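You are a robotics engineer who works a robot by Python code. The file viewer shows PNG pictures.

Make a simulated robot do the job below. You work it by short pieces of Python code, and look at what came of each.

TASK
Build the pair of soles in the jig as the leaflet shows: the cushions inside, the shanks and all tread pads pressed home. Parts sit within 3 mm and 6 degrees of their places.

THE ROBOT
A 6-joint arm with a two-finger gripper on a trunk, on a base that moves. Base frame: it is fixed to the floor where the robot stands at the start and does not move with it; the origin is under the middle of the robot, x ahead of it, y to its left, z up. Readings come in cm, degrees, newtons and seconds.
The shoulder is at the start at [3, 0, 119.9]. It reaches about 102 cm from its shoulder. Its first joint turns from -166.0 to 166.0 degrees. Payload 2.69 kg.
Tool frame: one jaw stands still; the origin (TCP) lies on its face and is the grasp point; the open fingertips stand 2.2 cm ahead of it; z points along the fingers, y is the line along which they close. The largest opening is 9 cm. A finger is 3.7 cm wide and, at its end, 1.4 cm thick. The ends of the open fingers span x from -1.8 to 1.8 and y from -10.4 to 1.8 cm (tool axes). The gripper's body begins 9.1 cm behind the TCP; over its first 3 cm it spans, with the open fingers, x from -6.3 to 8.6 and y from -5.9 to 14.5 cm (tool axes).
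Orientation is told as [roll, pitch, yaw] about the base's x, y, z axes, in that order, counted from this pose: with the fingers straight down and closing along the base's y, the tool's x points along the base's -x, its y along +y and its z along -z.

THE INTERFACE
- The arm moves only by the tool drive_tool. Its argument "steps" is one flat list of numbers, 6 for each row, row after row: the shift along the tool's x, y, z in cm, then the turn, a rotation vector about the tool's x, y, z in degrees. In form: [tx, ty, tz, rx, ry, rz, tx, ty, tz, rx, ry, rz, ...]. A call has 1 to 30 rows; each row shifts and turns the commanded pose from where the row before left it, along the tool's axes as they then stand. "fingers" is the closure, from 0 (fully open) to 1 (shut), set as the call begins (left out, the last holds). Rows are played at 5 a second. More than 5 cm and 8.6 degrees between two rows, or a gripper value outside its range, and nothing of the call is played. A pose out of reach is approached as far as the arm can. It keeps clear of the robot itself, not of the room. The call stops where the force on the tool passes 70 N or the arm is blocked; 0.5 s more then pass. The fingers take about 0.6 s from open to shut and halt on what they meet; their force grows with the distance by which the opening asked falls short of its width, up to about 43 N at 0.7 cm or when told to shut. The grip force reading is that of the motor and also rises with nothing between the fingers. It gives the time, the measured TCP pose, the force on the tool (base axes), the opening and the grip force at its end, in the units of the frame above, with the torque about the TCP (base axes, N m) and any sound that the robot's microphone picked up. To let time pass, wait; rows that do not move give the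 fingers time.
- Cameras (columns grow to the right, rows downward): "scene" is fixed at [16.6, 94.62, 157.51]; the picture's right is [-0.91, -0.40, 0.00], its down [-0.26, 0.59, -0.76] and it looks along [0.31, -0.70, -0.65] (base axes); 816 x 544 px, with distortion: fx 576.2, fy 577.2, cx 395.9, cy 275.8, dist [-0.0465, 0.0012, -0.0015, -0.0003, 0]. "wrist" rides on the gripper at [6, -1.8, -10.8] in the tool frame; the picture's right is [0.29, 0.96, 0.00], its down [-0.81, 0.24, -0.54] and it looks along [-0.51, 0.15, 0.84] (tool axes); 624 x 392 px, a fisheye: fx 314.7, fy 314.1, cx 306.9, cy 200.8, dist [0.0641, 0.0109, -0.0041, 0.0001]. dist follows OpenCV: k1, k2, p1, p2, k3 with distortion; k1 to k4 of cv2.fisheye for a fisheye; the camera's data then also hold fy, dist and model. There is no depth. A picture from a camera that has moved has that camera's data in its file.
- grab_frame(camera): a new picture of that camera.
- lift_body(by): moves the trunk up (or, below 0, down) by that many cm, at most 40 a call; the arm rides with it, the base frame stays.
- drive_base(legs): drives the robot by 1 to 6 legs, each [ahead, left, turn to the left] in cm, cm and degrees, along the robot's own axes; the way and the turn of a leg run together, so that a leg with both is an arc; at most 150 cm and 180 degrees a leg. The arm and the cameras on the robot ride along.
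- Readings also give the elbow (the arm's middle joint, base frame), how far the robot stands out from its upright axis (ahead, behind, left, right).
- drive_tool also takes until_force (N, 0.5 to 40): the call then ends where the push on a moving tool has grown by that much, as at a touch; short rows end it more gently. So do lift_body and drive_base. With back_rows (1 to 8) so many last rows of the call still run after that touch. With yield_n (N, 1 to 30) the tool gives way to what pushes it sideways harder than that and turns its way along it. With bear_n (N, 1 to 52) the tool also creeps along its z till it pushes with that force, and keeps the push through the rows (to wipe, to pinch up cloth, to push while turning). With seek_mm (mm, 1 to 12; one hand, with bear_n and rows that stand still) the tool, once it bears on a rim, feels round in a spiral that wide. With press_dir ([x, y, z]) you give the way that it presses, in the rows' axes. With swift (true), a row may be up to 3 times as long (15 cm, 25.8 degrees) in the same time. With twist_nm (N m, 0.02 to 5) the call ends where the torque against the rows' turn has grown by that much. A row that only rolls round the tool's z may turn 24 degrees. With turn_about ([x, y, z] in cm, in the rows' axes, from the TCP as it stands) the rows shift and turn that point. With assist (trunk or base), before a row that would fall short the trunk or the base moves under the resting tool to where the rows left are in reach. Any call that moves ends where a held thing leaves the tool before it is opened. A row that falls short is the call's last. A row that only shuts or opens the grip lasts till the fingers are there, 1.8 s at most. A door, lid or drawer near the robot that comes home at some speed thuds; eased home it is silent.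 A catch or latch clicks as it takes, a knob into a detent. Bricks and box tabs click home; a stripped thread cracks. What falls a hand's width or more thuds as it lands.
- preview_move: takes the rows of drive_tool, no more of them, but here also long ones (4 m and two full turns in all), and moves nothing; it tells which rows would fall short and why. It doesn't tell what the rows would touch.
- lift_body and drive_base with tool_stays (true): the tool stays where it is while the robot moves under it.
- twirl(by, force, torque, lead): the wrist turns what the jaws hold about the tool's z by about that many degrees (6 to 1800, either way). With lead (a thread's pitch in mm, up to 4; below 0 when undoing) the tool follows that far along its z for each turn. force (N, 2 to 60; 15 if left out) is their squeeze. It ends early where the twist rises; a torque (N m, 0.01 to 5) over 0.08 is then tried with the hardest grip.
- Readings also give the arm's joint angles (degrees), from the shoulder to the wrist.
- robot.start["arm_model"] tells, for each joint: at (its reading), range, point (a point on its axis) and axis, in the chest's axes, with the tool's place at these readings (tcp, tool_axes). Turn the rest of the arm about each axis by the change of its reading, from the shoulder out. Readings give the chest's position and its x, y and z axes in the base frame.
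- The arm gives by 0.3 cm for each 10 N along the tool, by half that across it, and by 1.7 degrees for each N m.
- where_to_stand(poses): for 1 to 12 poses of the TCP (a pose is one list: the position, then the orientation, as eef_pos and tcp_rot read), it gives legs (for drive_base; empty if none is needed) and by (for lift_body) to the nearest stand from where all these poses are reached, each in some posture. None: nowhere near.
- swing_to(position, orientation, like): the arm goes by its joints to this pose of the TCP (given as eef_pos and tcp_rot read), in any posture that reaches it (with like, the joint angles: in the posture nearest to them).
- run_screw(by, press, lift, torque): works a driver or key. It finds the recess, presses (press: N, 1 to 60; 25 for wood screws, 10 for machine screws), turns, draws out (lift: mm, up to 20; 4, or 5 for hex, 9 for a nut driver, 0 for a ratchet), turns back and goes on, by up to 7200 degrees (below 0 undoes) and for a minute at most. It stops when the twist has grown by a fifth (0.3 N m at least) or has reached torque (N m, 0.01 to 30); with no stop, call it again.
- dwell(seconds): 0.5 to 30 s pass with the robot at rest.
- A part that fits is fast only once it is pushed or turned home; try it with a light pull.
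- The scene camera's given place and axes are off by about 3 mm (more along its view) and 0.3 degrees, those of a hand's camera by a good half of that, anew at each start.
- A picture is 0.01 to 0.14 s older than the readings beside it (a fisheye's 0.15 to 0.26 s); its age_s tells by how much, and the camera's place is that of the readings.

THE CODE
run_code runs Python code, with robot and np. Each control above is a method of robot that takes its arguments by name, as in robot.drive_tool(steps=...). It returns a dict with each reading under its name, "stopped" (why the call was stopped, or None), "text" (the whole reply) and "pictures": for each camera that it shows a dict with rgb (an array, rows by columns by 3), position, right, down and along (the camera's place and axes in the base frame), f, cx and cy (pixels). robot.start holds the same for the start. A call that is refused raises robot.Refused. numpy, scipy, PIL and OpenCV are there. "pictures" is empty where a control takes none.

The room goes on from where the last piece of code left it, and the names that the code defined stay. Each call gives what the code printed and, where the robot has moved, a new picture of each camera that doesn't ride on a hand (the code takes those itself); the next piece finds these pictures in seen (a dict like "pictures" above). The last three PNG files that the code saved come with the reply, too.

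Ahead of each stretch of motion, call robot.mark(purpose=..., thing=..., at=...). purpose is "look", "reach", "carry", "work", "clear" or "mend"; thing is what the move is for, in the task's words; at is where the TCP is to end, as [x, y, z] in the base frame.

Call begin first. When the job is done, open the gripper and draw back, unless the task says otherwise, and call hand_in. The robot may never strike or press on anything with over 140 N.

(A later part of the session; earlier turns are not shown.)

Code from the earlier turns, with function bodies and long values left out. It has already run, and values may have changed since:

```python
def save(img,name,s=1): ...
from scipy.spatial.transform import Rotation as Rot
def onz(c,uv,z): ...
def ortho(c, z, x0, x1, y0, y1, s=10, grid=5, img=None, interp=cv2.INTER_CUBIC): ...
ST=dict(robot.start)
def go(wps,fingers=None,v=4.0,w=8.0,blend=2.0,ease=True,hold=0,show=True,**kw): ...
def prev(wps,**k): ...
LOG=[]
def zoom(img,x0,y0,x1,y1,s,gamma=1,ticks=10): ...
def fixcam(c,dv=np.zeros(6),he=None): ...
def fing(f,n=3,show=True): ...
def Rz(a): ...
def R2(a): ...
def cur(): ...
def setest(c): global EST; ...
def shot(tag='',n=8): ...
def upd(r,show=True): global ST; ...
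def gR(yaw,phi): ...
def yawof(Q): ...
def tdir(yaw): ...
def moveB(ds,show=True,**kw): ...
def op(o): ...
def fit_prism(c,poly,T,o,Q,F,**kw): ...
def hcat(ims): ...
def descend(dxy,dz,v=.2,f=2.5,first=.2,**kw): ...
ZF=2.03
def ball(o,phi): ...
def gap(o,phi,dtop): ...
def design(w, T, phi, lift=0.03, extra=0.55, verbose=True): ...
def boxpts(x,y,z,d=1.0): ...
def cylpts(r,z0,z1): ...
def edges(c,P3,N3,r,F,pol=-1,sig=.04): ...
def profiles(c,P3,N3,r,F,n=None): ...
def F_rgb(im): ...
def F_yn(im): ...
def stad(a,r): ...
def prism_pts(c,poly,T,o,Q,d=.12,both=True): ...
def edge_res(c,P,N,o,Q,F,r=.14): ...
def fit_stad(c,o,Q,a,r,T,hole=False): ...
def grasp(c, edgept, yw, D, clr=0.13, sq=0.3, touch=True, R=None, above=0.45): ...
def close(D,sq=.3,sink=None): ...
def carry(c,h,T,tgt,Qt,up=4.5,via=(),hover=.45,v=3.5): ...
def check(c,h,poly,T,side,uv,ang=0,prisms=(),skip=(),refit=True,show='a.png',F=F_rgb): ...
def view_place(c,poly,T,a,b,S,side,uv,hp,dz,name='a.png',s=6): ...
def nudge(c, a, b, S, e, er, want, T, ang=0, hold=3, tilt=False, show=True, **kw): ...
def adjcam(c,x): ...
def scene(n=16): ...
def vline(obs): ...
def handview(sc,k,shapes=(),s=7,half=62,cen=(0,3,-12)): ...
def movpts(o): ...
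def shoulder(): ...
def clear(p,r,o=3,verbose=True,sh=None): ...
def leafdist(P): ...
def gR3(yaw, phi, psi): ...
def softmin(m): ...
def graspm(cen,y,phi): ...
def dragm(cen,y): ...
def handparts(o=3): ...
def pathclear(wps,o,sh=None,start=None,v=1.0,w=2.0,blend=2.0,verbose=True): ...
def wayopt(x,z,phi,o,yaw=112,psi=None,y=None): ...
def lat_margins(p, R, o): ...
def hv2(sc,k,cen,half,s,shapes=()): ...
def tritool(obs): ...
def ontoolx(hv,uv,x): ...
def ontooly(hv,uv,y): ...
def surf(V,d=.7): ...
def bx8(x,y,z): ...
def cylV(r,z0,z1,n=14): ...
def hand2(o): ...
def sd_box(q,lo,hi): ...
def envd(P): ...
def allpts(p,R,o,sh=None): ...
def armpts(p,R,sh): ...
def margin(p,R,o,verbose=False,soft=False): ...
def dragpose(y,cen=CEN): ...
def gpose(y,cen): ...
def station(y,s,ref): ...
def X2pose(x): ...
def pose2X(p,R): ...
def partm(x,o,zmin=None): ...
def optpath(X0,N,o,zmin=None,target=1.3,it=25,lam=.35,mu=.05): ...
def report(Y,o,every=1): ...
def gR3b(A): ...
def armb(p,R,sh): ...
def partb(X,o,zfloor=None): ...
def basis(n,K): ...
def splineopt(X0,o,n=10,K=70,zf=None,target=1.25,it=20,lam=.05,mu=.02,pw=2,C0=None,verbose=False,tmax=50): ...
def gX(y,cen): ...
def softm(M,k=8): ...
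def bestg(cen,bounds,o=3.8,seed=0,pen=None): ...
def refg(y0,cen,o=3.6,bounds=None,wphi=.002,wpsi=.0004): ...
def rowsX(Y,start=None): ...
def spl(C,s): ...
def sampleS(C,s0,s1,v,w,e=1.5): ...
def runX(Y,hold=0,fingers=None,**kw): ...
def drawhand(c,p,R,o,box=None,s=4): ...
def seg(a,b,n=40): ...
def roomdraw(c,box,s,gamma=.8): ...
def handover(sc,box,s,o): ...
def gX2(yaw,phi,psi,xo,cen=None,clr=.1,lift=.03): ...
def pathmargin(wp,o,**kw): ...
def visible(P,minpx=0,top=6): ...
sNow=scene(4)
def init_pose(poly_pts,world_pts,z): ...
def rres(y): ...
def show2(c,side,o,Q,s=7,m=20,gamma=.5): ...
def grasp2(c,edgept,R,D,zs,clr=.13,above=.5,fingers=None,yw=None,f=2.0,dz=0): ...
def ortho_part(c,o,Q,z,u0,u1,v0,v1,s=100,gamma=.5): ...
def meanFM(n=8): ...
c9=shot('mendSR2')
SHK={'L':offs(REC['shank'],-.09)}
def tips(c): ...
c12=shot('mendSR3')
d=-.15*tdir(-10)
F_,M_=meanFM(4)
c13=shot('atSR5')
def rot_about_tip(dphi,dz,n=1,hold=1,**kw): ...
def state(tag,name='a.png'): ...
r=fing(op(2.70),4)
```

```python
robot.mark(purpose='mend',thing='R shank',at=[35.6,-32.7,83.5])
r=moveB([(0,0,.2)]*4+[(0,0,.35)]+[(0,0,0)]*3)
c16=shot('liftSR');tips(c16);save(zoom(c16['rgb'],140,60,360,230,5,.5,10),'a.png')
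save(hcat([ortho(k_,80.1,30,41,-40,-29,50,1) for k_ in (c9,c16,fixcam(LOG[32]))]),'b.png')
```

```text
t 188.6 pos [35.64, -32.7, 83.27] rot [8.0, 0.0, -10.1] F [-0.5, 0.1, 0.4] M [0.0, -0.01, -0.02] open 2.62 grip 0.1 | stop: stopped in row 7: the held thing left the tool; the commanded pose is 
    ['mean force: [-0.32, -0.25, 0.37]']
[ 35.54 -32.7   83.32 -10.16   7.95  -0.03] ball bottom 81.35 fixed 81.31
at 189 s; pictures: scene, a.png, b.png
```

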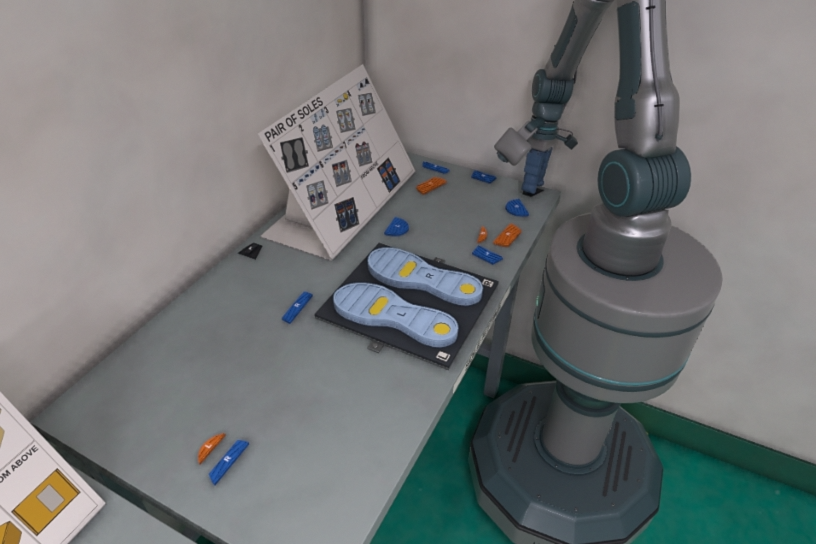

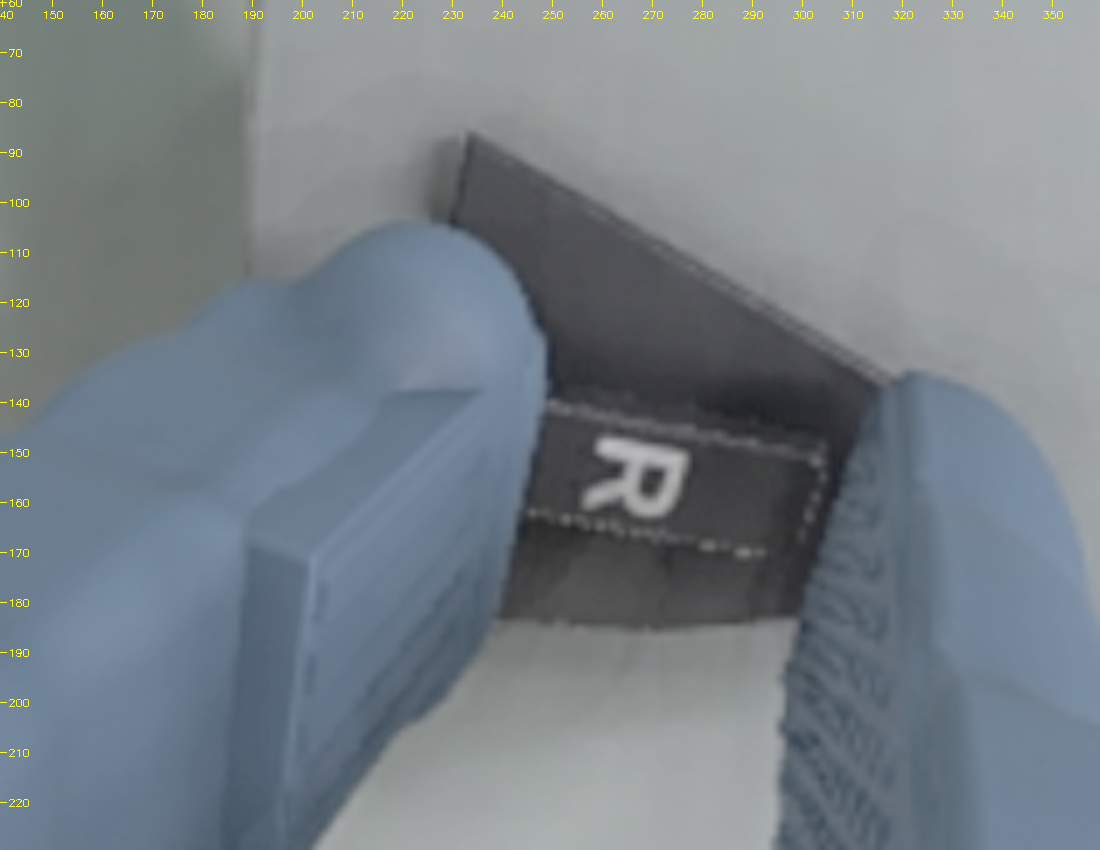

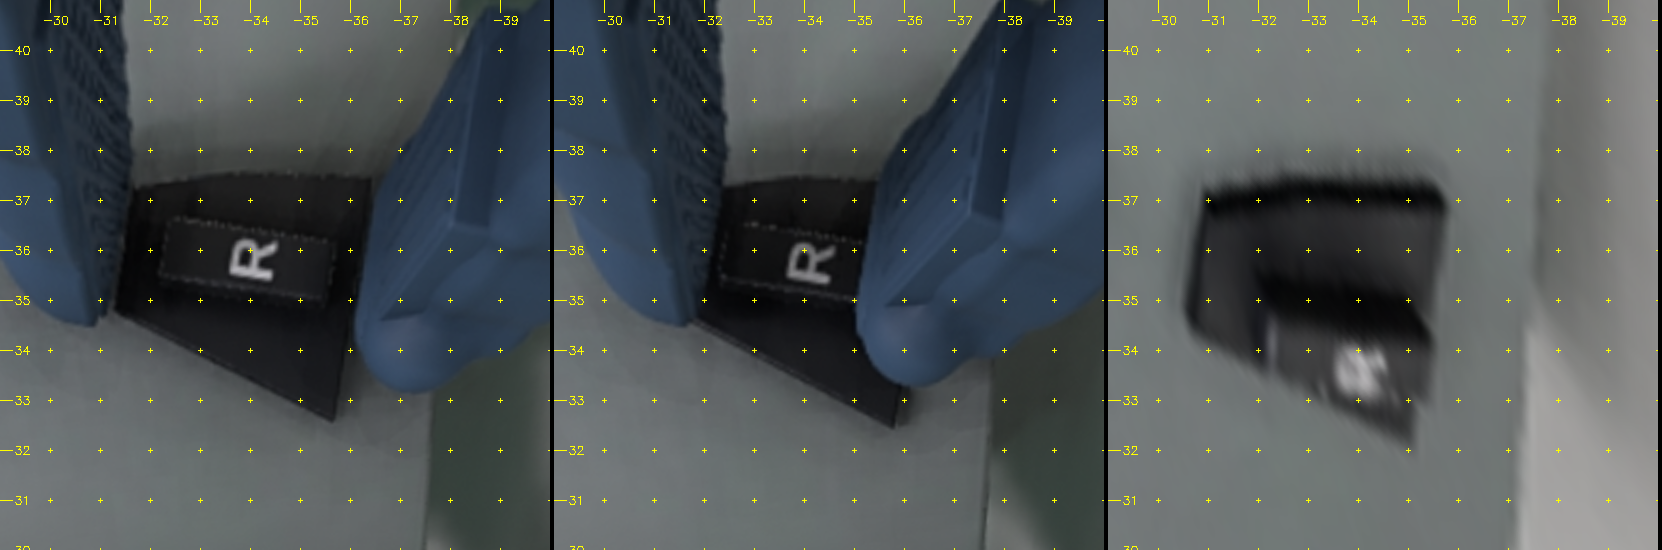

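```python
save(hcat([ortho(k_,80.1,24,40,-40,-22,36,1) for k_ in (c16,fixcam(LOG[0]),sNow)]),'a.png')
save(ortho(sNow,80.1,24,92,5,70,14,5),'b.png')
```

```text
at 189 s; pictures: a.png, b.png
```

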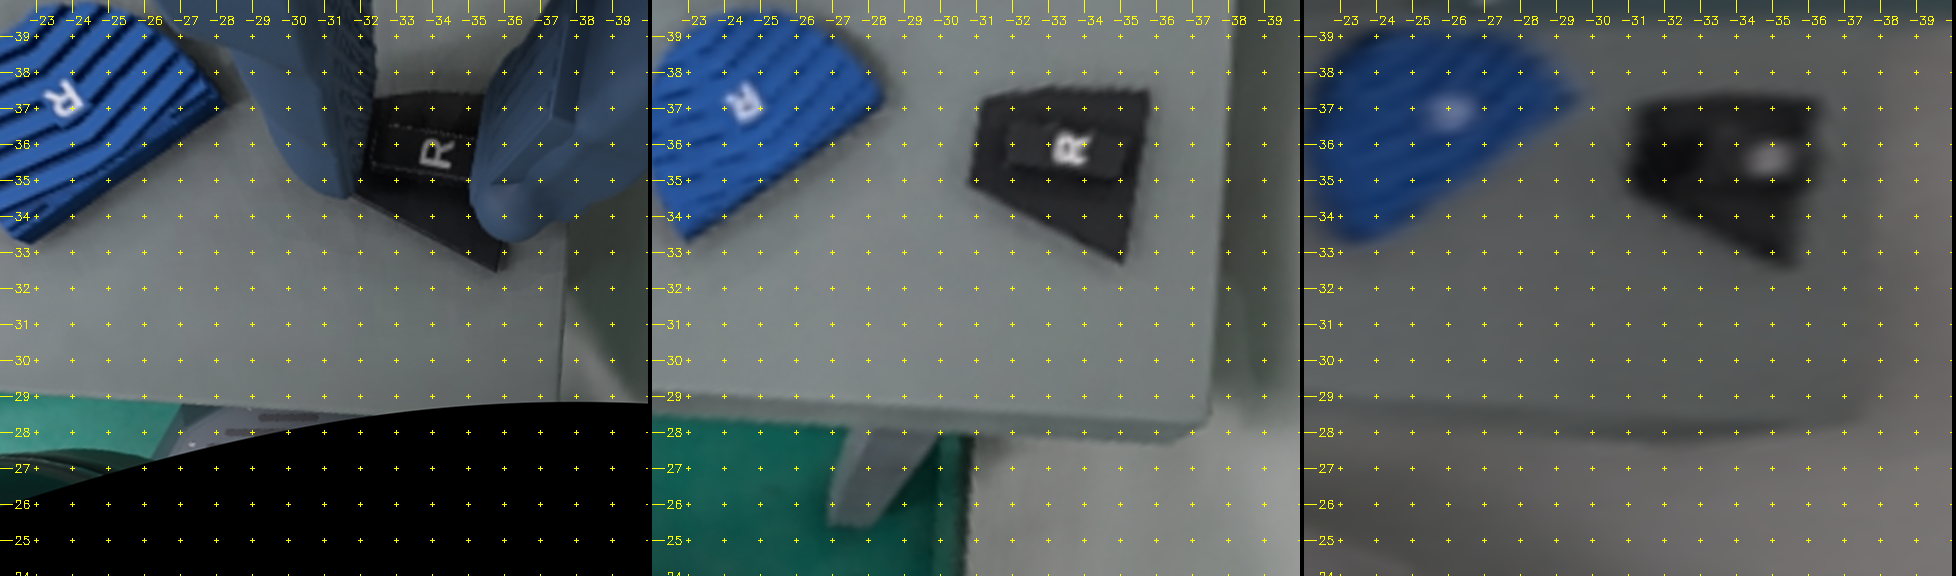

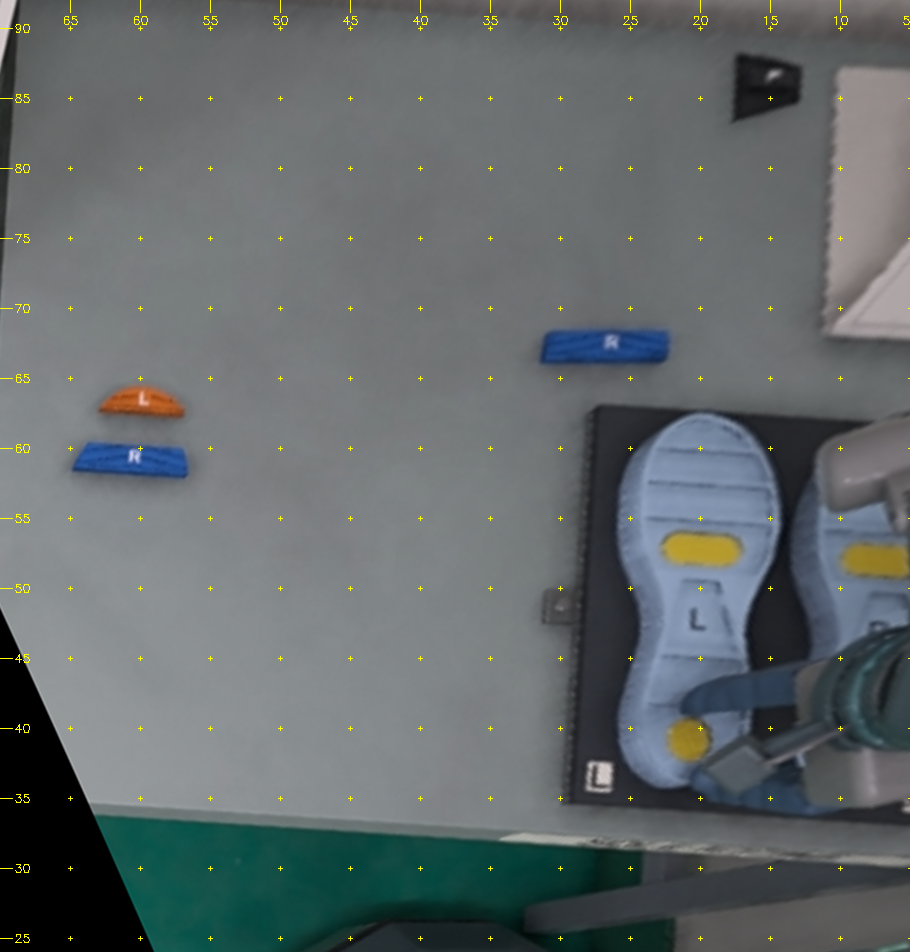

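```python
TSH=.38;HRB=.45
o16,Q16=fit_prism(c16,SHK['R'],TSH,np.array([35.75,-32.95,80.49]),Rz(80),F_rgb(c16['rgb']),r0=.3,dof=[0,1,5],gmin=30)
setest(c16);R2_=gR(-10,3.8);tip=o16+Q16@[1.21+.1,.25,0];p2=np.r_[tip[:2],81.1]-R2_@[0,0,ZF]
robot.mark(purpose='reach',thing='R shank',at=[float(v) for v in p2-[0,0,1]])
r=go([(p2,R2_)],v=1,hold=4,fingers=op(4.55))
c17=shot('overSR');o17,Q17=fit_prism(c17,SHK['R'],TSH,o16,Q16,F_rgb(c17['rgb']),r0=.3,dof=[0,1,5],gmin=30);save(show2(c17,'R',o17,Q17,s=6),'a.png');tips(c17)
print('tip',Q17.T@(c17['p']+c17['R']@[0,0,ZF]-o17))
pe=np.array([28.5-.3+4.52,-32.5,80.1]);Re=gR(-93.15,3.8);Rt=gR(-93.15,8.5)
prev([(pe-Re@[0,0,ZF],Re),(pe-Rt@[0,0,ZF],Rt)]);margin(pe-Rt@[0,0,ZF],Rt,4.5,True)
```

```text
fit [ 35.804 -33.081  80.49 ] [ 0.     0.    78.388] n 29 / 98 med 0.012 grow 0.0
t 190.0 pos [35.88, -31.78, 83.12] rot [4.1, -0.2, -9.7] F [-0.2, 0.4, -0.8] M [0.0, 0.02, -0.04] open 4.52 grip 0.0 | stop: 
    ['mean force: [0.11, 0.04, 0.04]']
fit [ 35.799 -32.923  80.49 ] [ 0.    0.   79.89] n 156 / 178 med 0.024 grow 0.0
[ 35.83 -31.8   83.09  -9.65   4.07   0.18] ball bottom 81.07 fixed 81.07
tip [1.258 0.16  0.578]
13 every row is in reach
leaflet 23.5 (block), back 42.3 (block), right 3.2 (block), strut 24.0 (block), table 8.5 (body) reach 29.6
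at 190 s; pictures: scene, a.png
```

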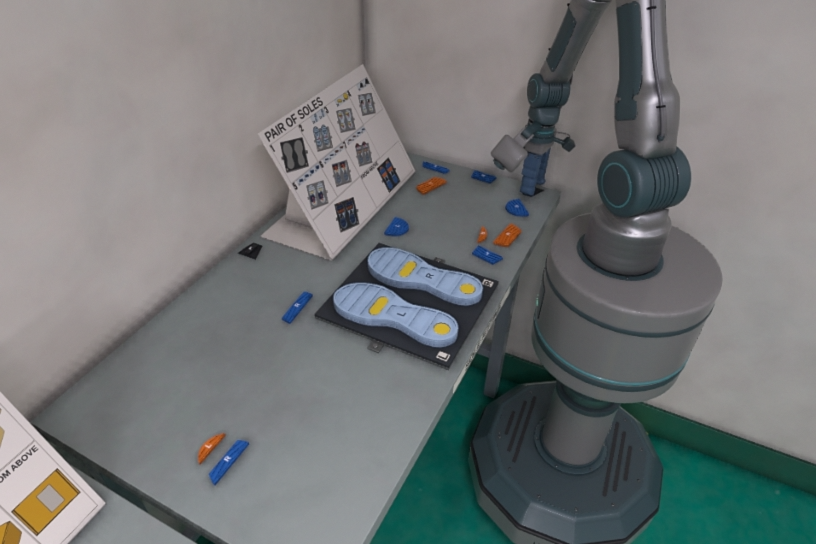

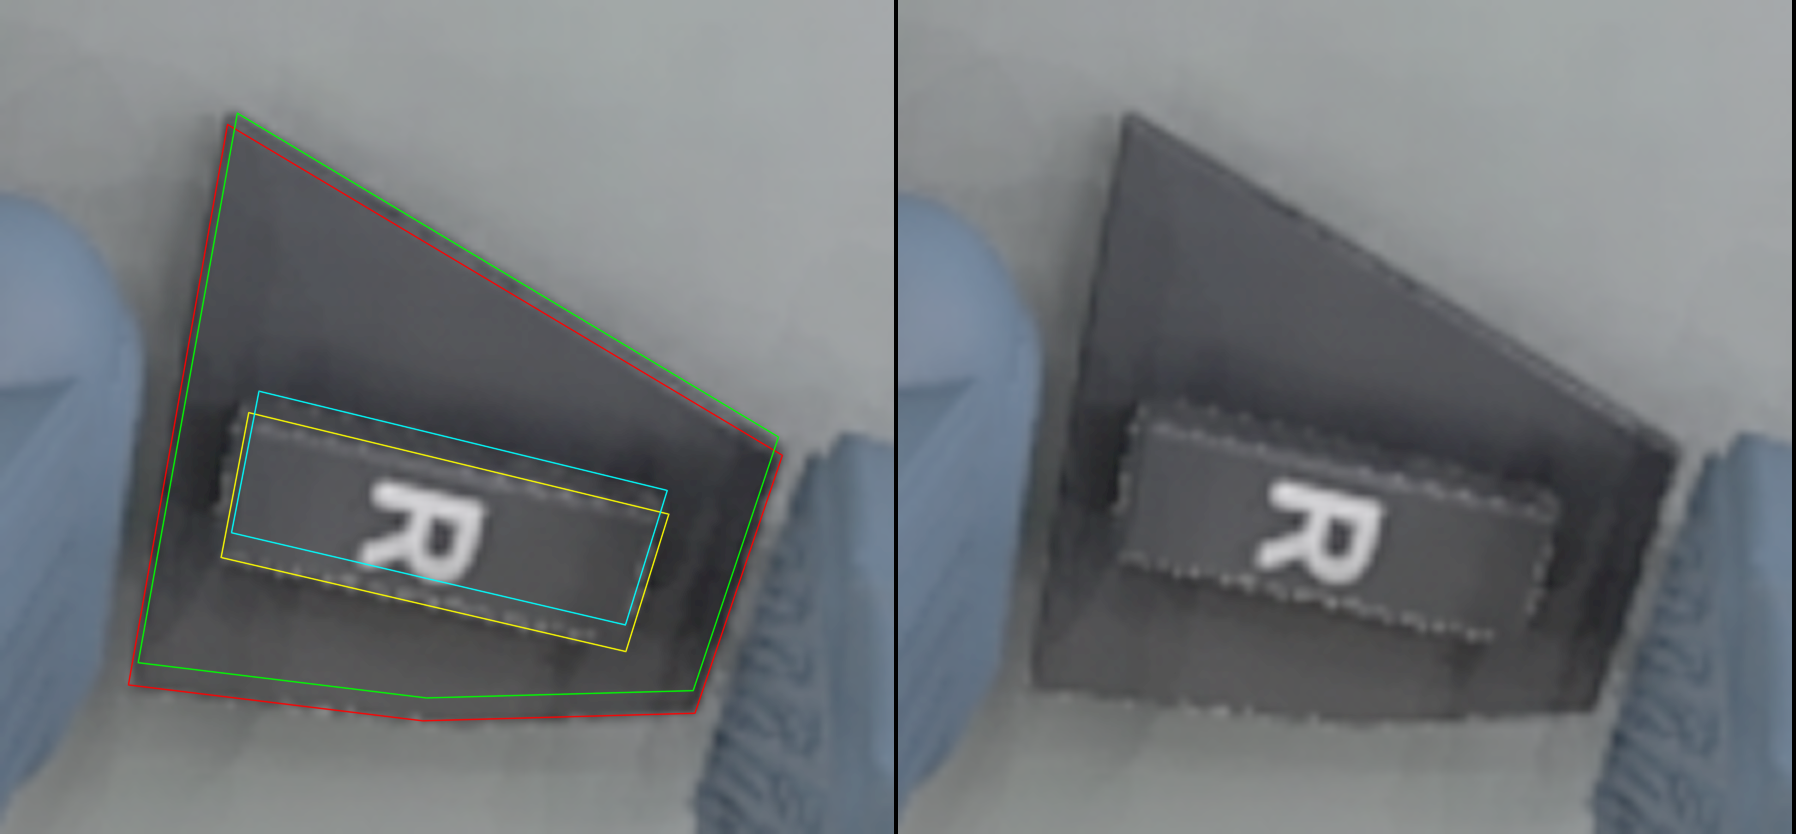

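```python
setest(c17);d=.06*tdir(-10)
r=descend(d[:2],1.3,v=.2,f=2.0,first=.3)
p,R=cur();tip0=p+R@[0,0,ZF];print('tip',tip0)
C0=(o17+Q17@[-1.06,.25,0])[:2];off=tip0[:2]-(C0+tdir(-10)[:2]*2.33);print(C0,off)
def slidepose(C_,yaw,z,phi=4.0):
    R=gR(yaw,phi);return np.r_[np.array(C_)+tdir(yaw)[:2]*2.33,z]-R@[0,0,ZF],R
z_=tip0[2]+.02
if z_<80.3:
    key=np.array([[*C0,-10],[35.4,-33.4,-28],[35.0,-33.25,-62],[33.8,-33.1,-89],[32.2,-33.0,-93.15],[30.5,-32.9,-93.15]])
    t_=np.r_[0,np.cumsum(np.maximum(np.abs(np.diff(key[:,2]))/6,np.linalg.norm(np.diff(key[:,:2],axis=0),axis=1)/.6))];n=int(np.ceil(t_[-1]))
    from scipy.interpolate import PchipInterpolator
    K_=PchipInterpolator(t_,key)(np.linspace(0,t_[-1],n+1))[1:]
    poses=[cur()]+[slidepose(k[:2],k[2],z_) for k in K_]
    rows=np.array([np.r_[A.T@(b-a),np.degrees(Rot.from_matrix(A.T@B).as_rotvec())] for (a,A),(b,B) in zip(poses[:-1],poses[1:])]);print(len(rows),min(margin(*q,4.5) for q in poses))
    robot.mark(purpose='work',thing='R shank',at=[float(v) for v in poses[-1][0]])
    r=upd(robot.drive_tool(steps=[float(x) for x in np.vstack([rows,np.zeros((3,6))]).ravel()],bear_n=1.5))
    c18=shot('edgeSR');tips(c18);save(zoom(c18['rgb'],130,30,380,250,5,.55,10),'a.png')
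```

```text
t 191.3 pos [35.73, -31.82, 82.46] rot [4.1, -0.2, -9.7] F [-0.1, -0.2, 0.3] M [0.0, 0.03, 0.0] open 4.52 grip 0.0 | stop: stopped in row 4: the force on the tool changed by as much as was aske
tip [ 35.761 -31.678  80.435]
[ 35.366 -33.923] [-0.01 -0.05]
at 191 s; pictures: scene
```

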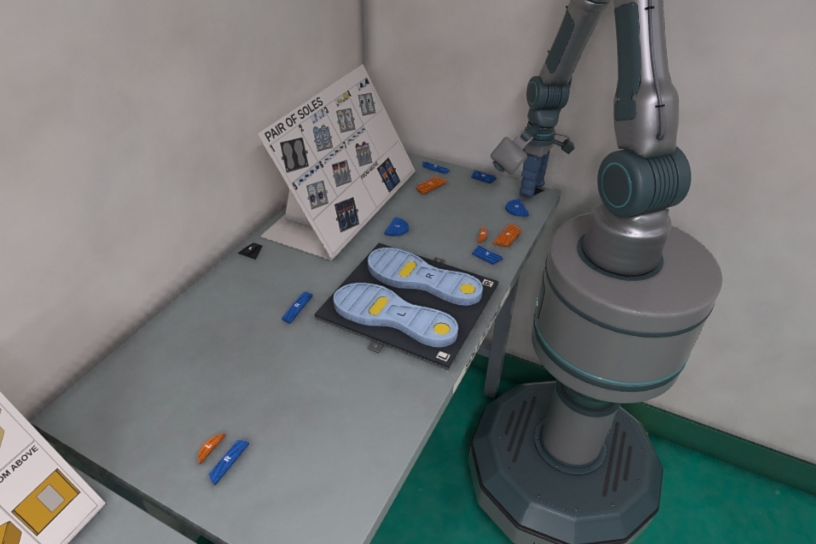

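```python
c18=shot('atSR7');o18,Q18=fit_prism(c18,SHK['R'],TSH,o17,Q17,F_rgb(c18['rgb']),r0=.2,dof=[0,1,5],gmin=30);save(show2(c18,'R',o18,Q18,s=6),'a.png');tips(c18)
print('tip',Q18.T@(c18['p']+c18['R']@[0,0,ZF]-o18))
```

```text
fit [ 35.668 -32.893  80.49 ] [ 0.     0.    79.544] n 153 / 178 med 0.021 grow 0.0
[ 35.7  -31.8   82.51  -9.65   4.07   0.17] ball bottom 80.48 fixed 80.48
tip [ 1.223  0.158 -0.009]
at 191 s; pictures: a.png
```

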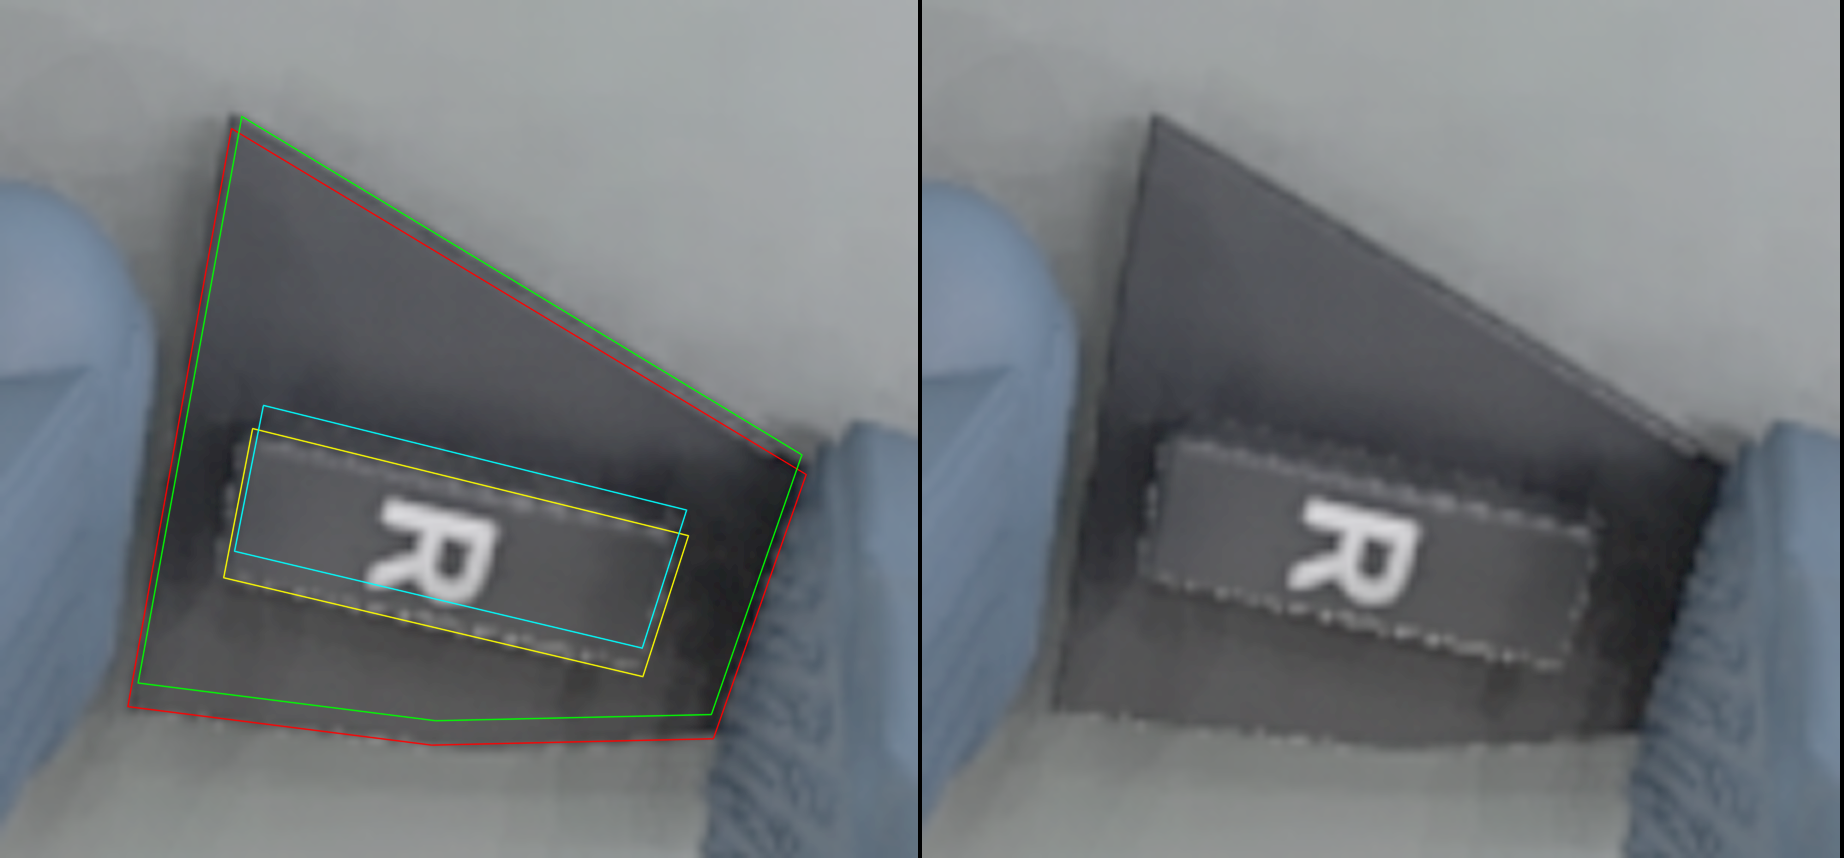

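```python
setest(c18);d=.16*tdir(-10)
r=moveB([(d[0],d[1],.03)]+[(0,0,-.15)]*5,until_force=2.0)
p,R=cur();tip0=p+R@[0,0,ZF];print('tip',tip0)
C0=tip0[:2]-tdir(-10)[:2]*2.33
z_=tip0[2]+.02
if z_<80.3:
    key=np.array([[*C0,-10],[35.4,-33.4,-28],[35.0,-33.25,-62],[33.8,-33.1,-89],[32.2,-33.0,-93.15],[30.5,-32.9,-93.15]])
    t_=np.r_[0,np.cumsum(np.maximum(np.abs(np.diff(key[:,2]))/6,np.linalg.norm(np.diff(key[:,:2],axis=0),axis=1)/.6))];n=int(np.ceil(t_[-1]))
    from scipy.interpolate import PchipInterpolator
    K_=PchipInterpolator(t_,key)(np.linspace(0,t_[-1],n+1))[1:]
    poses=[cur()]+[slidepose(k[:2],k[2],z_) for k in K_]
    rows=np.array([np.r_[A.T@(b-a),np.degrees(Rot.from_matrix(A.T@B).as_rotvec())] for (a,A),(b,B) in zip(poses[:-1],poses[1:])]);print(len(rows),min(margin(*q,4.5) for q in poses))
    robot.mark(purpose='work',thing='R shank',at=[float(v) for v in poses[-1][0]])
    r=upd(robot.drive_tool(steps=[float(x) for x in np.vstack([rows,np.zeros((3,6))]).ravel()],bear_n=1.5))
    c19=shot('edgeSR');tips(c19);save(zoom(c19['rgb'],130,30,380,250,5,.55,10),'a.png')
```

```text
t 192.5 pos [35.89, -31.67, 82.56] rot [4.1, -0.2, -9.7] F [-0.4, -0.7, 1.0] M [0.0, 0.04, 0.03] open 4.52 grip 0.1 | stop: stopped in row 3: the force on the tool changed by as much as was aske
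tip [ 35.921 -31.528  80.535]
at 192 s; pictures: scene
```

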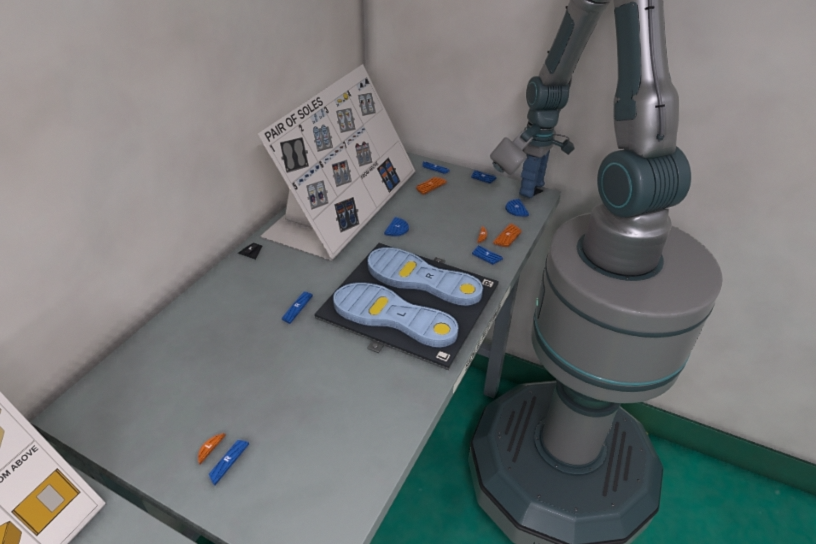

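```python
c19=shot('atSR8');o19,Q19=fit_prism(c19,SHK['R'],TSH,o18,Q18,F_rgb(c19['rgb']),r0=.25,dof=[0,1,5],gmin=30);save(show2(c19,'R',o19,Q19,s=6),'a.png');tips(c19)
print('tip',Q19.T@(c19['p']+c19['R']@[0,0,ZF]-o19))
```

```text
fit [ 35.816 -32.753  80.49 ] [ 0.     0.    79.454] n 153 / 178 med 0.027 grow 0.0
[ 35.83 -31.65  82.57  -9.68   4.     0.15] ball bottom 80.55 fixed 80.54
tip [1.231 0.181 0.051]
at 192 s; pictures: a.png
```

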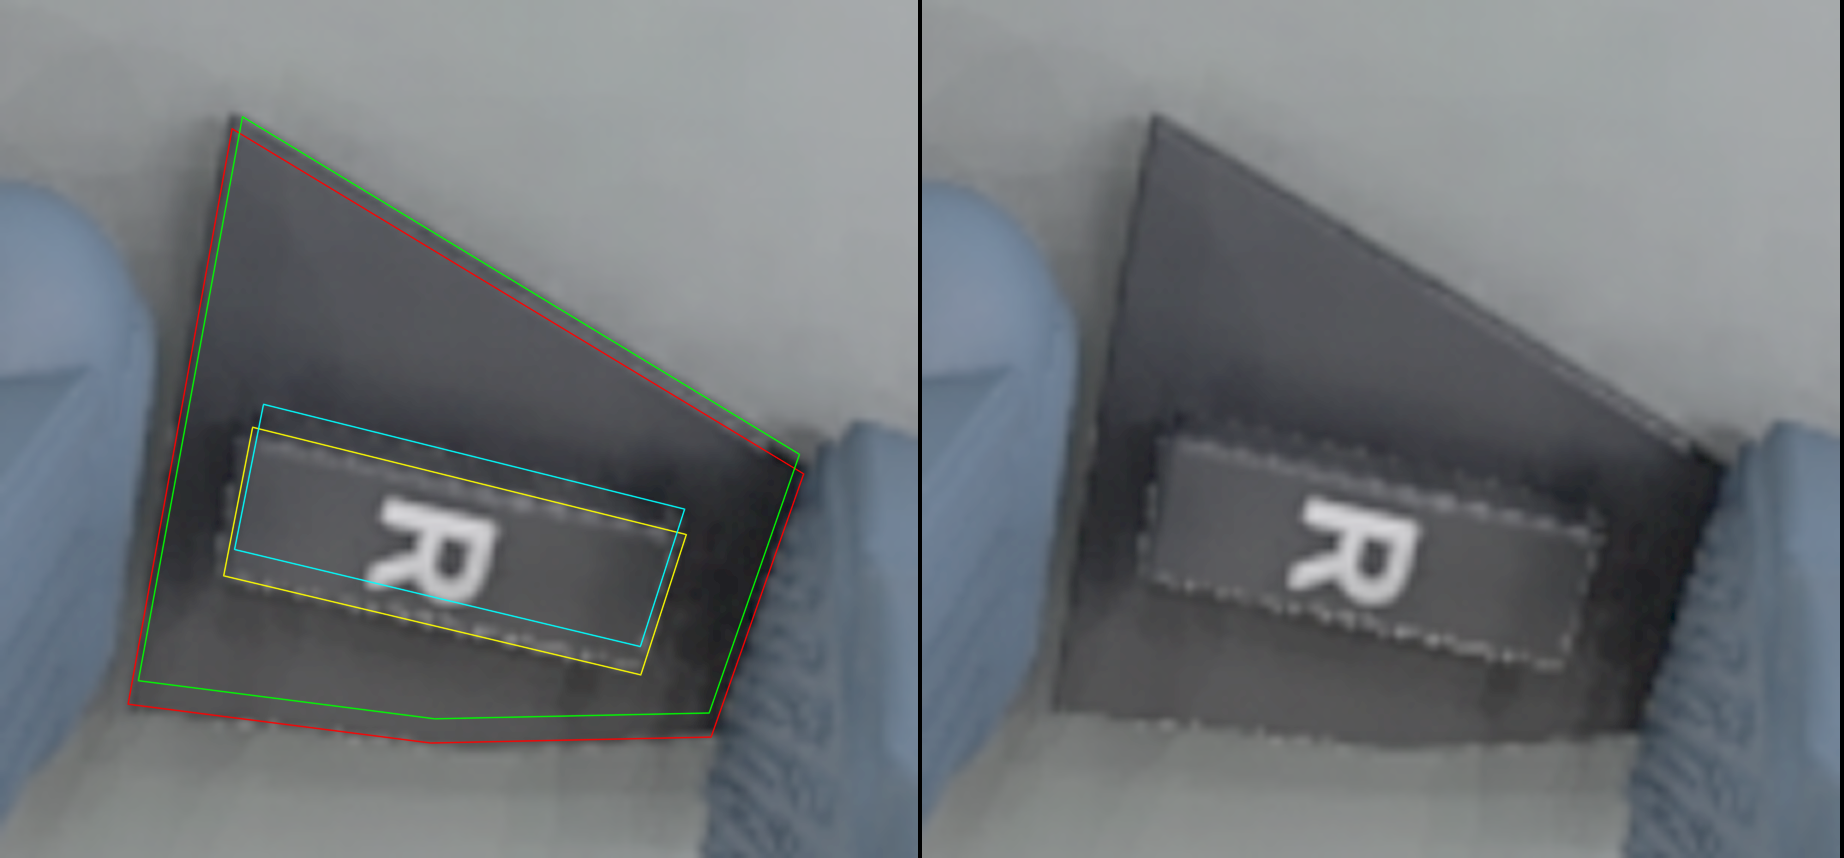

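```python
setest(c19);d=.15*tdir(-10)
r=moveB([(0,0,.25),(d[0],d[1],0),(0,0,-.15)]+[(0,0,-.15)]*5,until_force=2.0)
p,R=cur();tip0=p+R@[0,0,ZF];print('tip',tip0)
C0=tip0[:2]-tdir(-10)[:2]*2.33
z_=tip0[2]+.02
if z_<80.3:
    key=np.array([[*C0,-10],[35.4,-33.3,-28],[35.0,-33.2,-62],[33.8,-33.1,-89],[32.2,-33.0,-93.15],[30.5,-32.9,-93.15]])
    t_=np.r_[0,np.cumsum(np.maximum(np.abs(np.diff(key[:,2]))/6,np.linalg.norm(np.diff(key[:,:2],axis=0),axis=1)/.6))];n=int(np.ceil(t_[-1]))
    from scipy.interpolate import PchipInterpolator
    K_=PchipInterpolator(t_,key)(np.linspace(0,t_[-1],n+1))[1:]
    poses=[cur()]+[slidepose(k[:2],k[2],z_) for k in K_]
    rows=np.array([np.r_[A.T@(b-a),np.degrees(Rot.from_matrix(A.T@B).as_rotvec())] for (a,A),(b,B) in zip(poses[:-1],poses[1:])]);print(len(rows),min(margin(*q,4.5) for q in poses))
    robot.mark(purpose='work',thing='R shank',at=[float(v) for v in poses[-1][0]])
    r=upd(robot.drive_tool(steps=[float(x) for x in np.vstack([rows,np.zeros((3,6))]).ravel()],bear_n=1.5))
c20=shot('edgeSR');tips(c20);save(zoom(c20['rgb'],130,30,380,250,5,.55,10),'a.png')
```

```text
t 194.7 pos [35.98, -31.57, 82.14] rot [4.1, -0.2, -9.7] F [0.7, -1.0, 1.5] M [-0.03, 0.05, 0.02] open 4.52 grip 0.0 | stop: stopped in row 8: the force on the tool changed by as much as was aske
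tip [ 36.011 -31.428  80.115]
19 2.6725884754081637
t 199.2 pos [32.47, -32.84, 82.4] rot [3.8, -0.4, -93.4] F [-0.2, 0.0, 0.7] M [0.02, 0.01, 0.0] open 4.52 grip 0.0 | stop: 
    ['mean force: [-0.47, 0.02, 0.57]']
[ 32.49 -32.82  82.39 -93.38   3.68   0.35] ball bottom 80.41 fixed 80.37
at 199 s; pictures: scene, a.png
```

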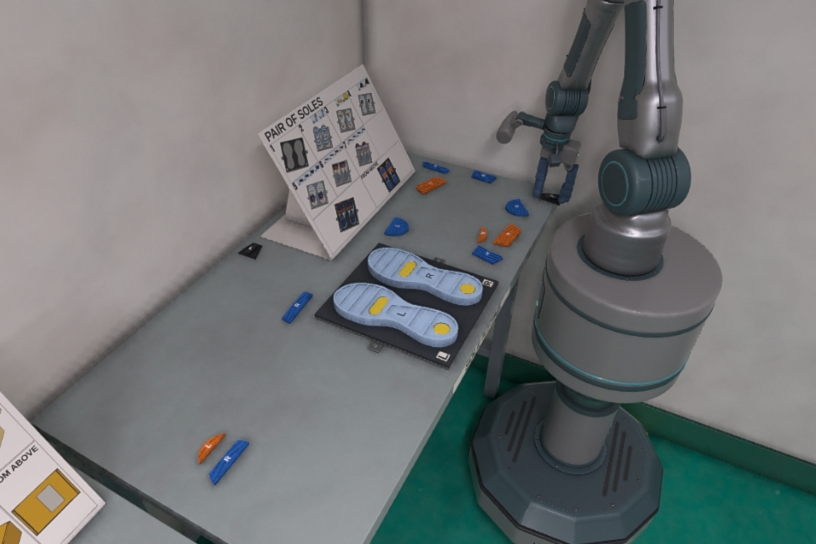

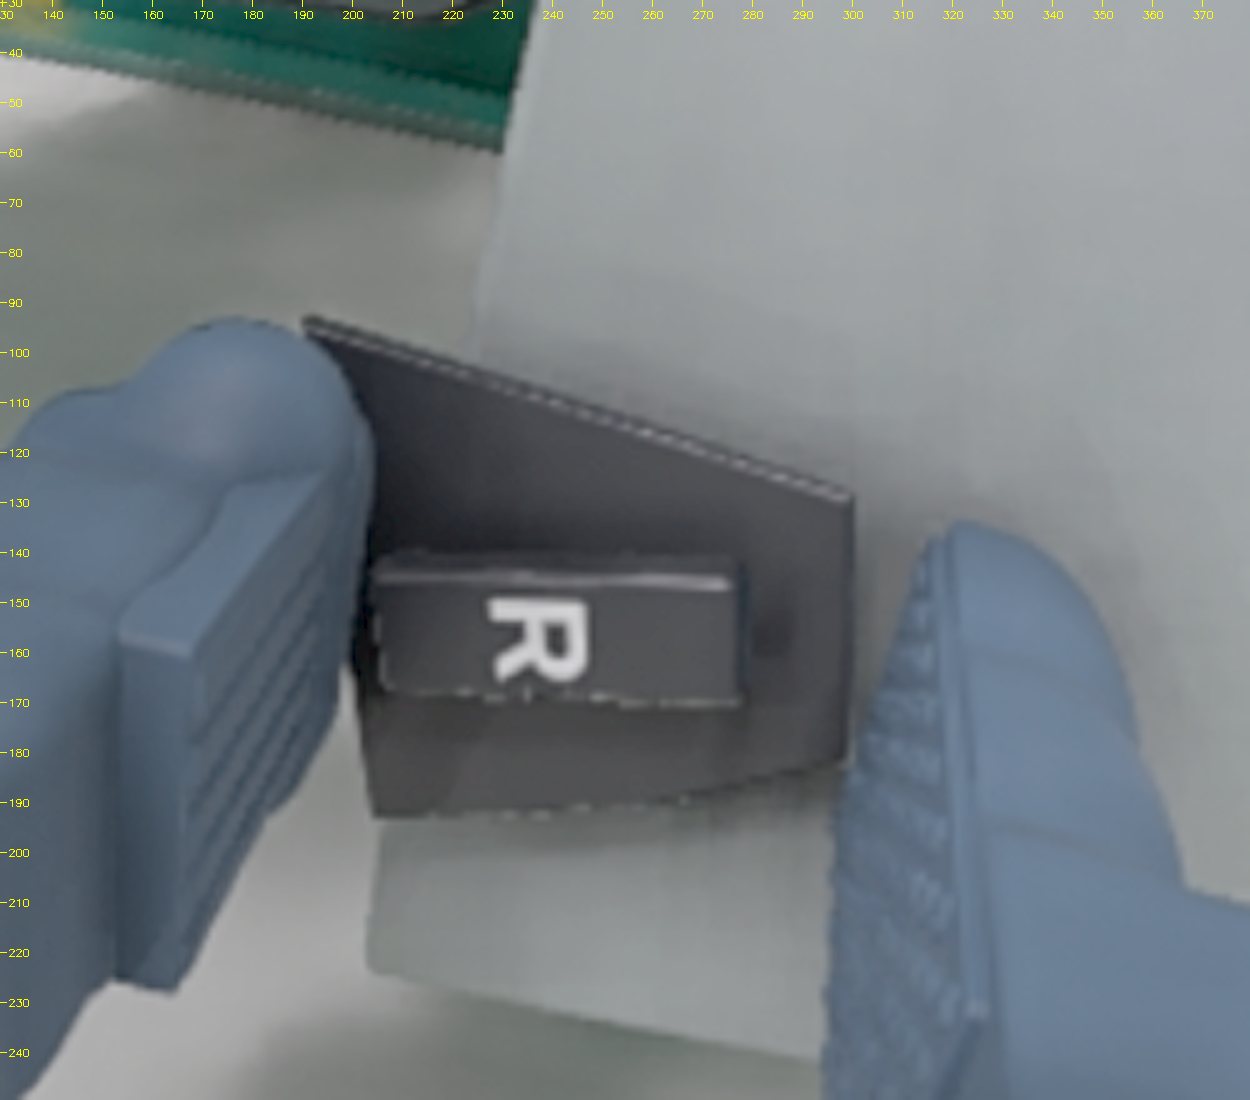

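```python
pts=onz(c20,np.array([(300,130),(299,181),(204,192.5),(190.5,95.5)]),80.49)
o20,Q20=init_pose([(1.21,1.33),(1.21,-1.01),(-3.33,-1.93),(-3.33,2.75)],pts[:,:2],80.49);print(pts,o20,yawof(Q20))
oa,Qa=fit_prism(c20,SHK['R'],TSH,o20,Q20,F_rgb(c20['rgb']),r0=.2,dof=[0,1,5],gmin=30)
ob,Qb=fit_prism(c20,SHK['R'],TSH,oa,Qa,F_rgb(c20['rgb']),r0=.15,dof=range(6),gmin=30)
save(hcat([show2(c20,'R',oa,Qa,s=6)[:,:930],show2(c20,'R',ob,Qb,s=6)[:,:930]]),'a.png')
E_=onz(c20,np.array([(237,32),(230,60),(225,98),(206,195),(203,220)]),80.1);print(E_)
print(oa+np.c_[SHK['R'],np.zeros(5)]@Qa.T);print(meanFM(4))
```

```text
[[ 31.997 -31.169  80.49 ]
 [ 32.514 -33.633  80.49 ]
 [ 28.183 -35.132  80.49 ]
 [ 27.238 -30.523  80.49 ]] [ 31.076 -32.715  80.49 ] 9.771110201879173
fit [ 31.157 -32.769  80.49 ] [0.    0.    8.682] n 143 / 178 med 0.025 grow 0.0
fit [ 31.058 -32.511  81.021] [ 0.14  -6.843 11.799] n 137 / 178 med 0.014 grow -0.0
[[ 28.696 -27.731  80.1  ]
 [ 28.603 -28.886  80.1  ]
 [ 28.626 -30.508  80.1  ]
 [ 28.224 -35.522  80.1  ]
 [ 28.15  -37.122  80.1  ]]
[[ 32.151 -31.268  80.49 ]
 [ 27.45  -30.556  80.49 ]
 [ 28.156 -35.179  80.49 ]
 [ 30.498 -34.54   80.49 ]
 [ 32.506 -33.588  80.49 ]]
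(array([0.075, 0.4  , 0.125]), array([-0.007,  0.035,  0.007]))
at 200 s; pictures: scene, a.png
```

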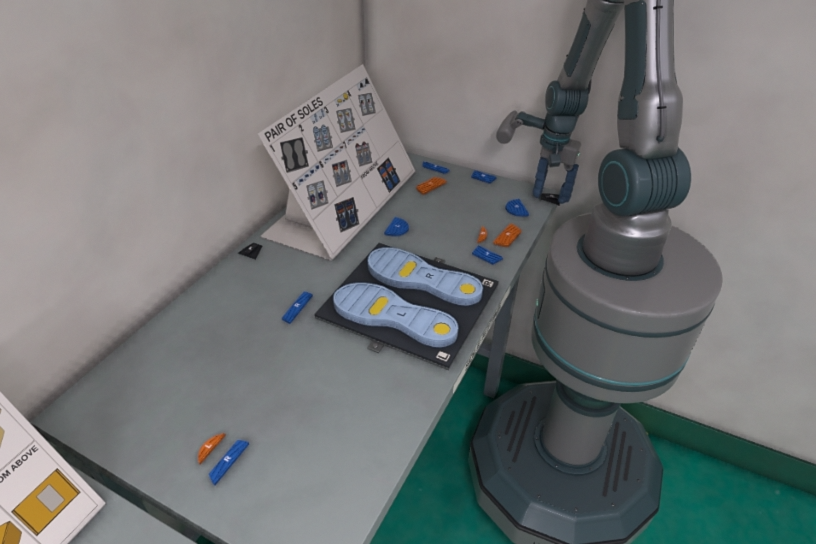

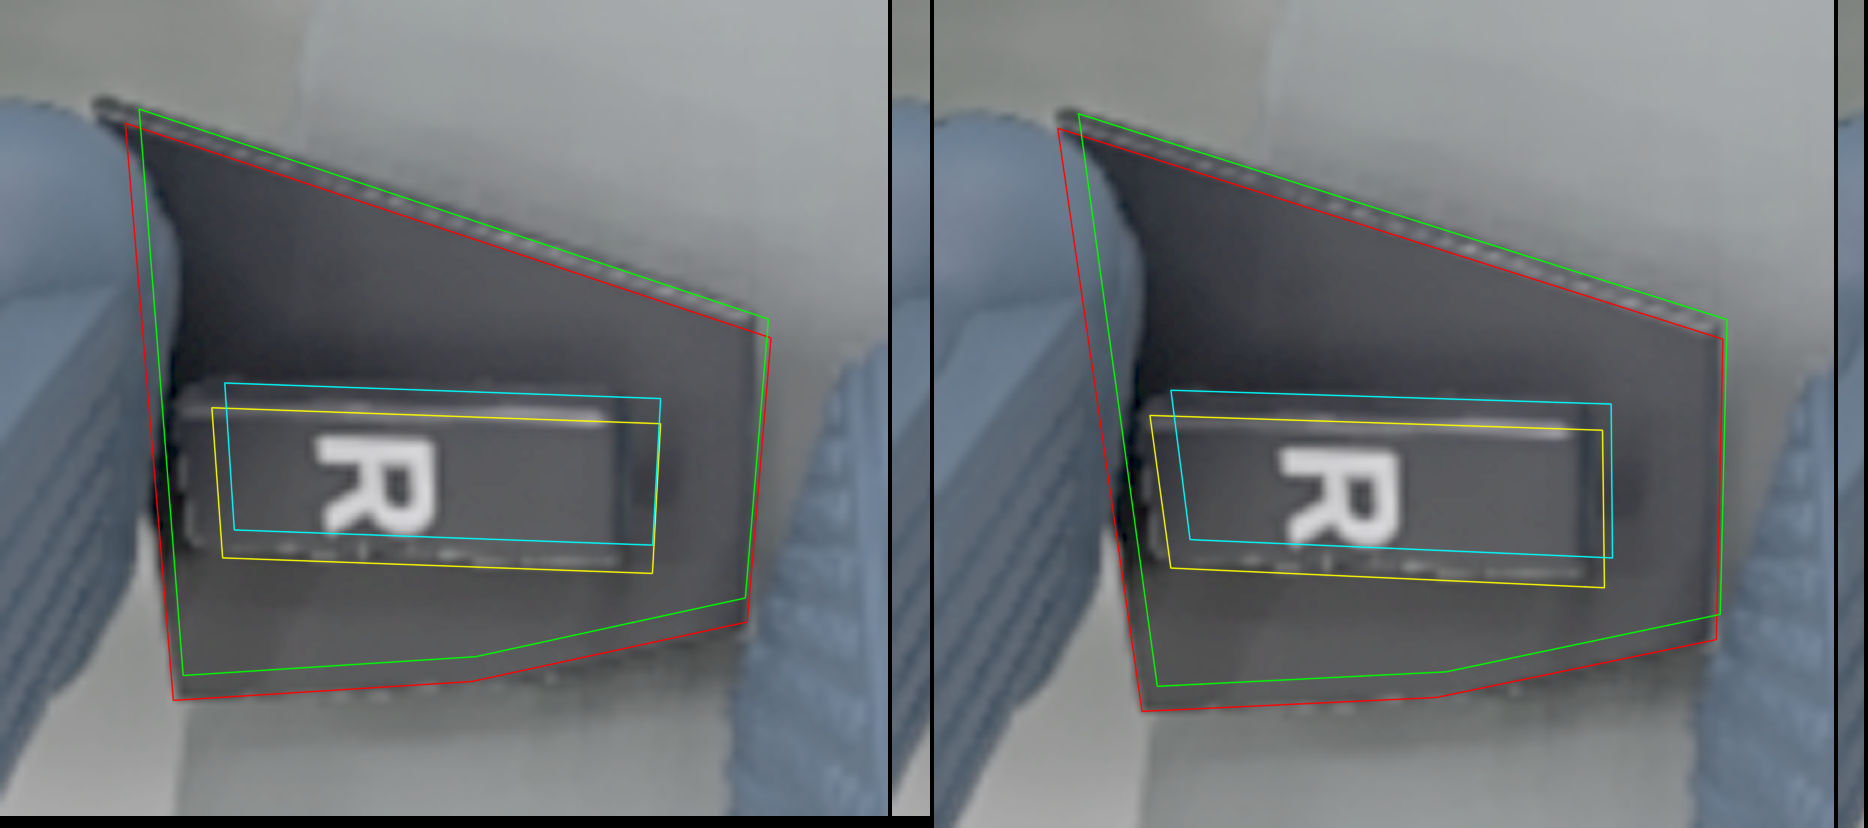

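```python
robot.mark(purpose='mend',thing='R shank',at=[32.5,-32.8,83.4])
r=moveB([(0,0,.1),(0,0,.15),(0,0,.2),(0,0,.25),(0,0,.3),(0,0,0),(0,0,0),(0,0,0)])
c21=shot('edgeSR2');tips(c21)
o21,Q21=fit_prism(c21,SHK['R'],TSH,oa,Rz(11),F_rgb(c21['rgb']),r0=.35,dof=[0,1,5],gmin=30);save(show2(c21,'R',o21,Q21,s=6,m=25),'a.png');print(o21+np.c_[SHK['R'],np.zeros(5)]@Q21.T)
```

```text
t 202.1 pos [32.63, -32.82, 83.34] rot [3.6, -0.3, -93.3] F [-0.7, 0.4, -0.7] M [0.03, -0.02, 0.0] open 4.52 grip 0.0 | stop: 
    ['mean force: [-0.14, 0.12, -0.05]']
[ 32.59 -32.81  83.34 -93.33   3.6    0.29] ball bottom 81.36 fixed 81.32
fit [ 31.143 -32.473  80.49 ] [ 0.     0.    12.008] n 163 / 178 med 0.017 grow 0.0
[[ 32.049 -30.916  80.49 ]
 [ 27.314 -30.478  80.49 ]
 [ 28.287 -35.052  80.49 ]
 [ 30.588 -34.279  80.49 ]
 [ 32.537 -33.212  80.49 ]]
at 202 s; pictures: scene, a.png
```

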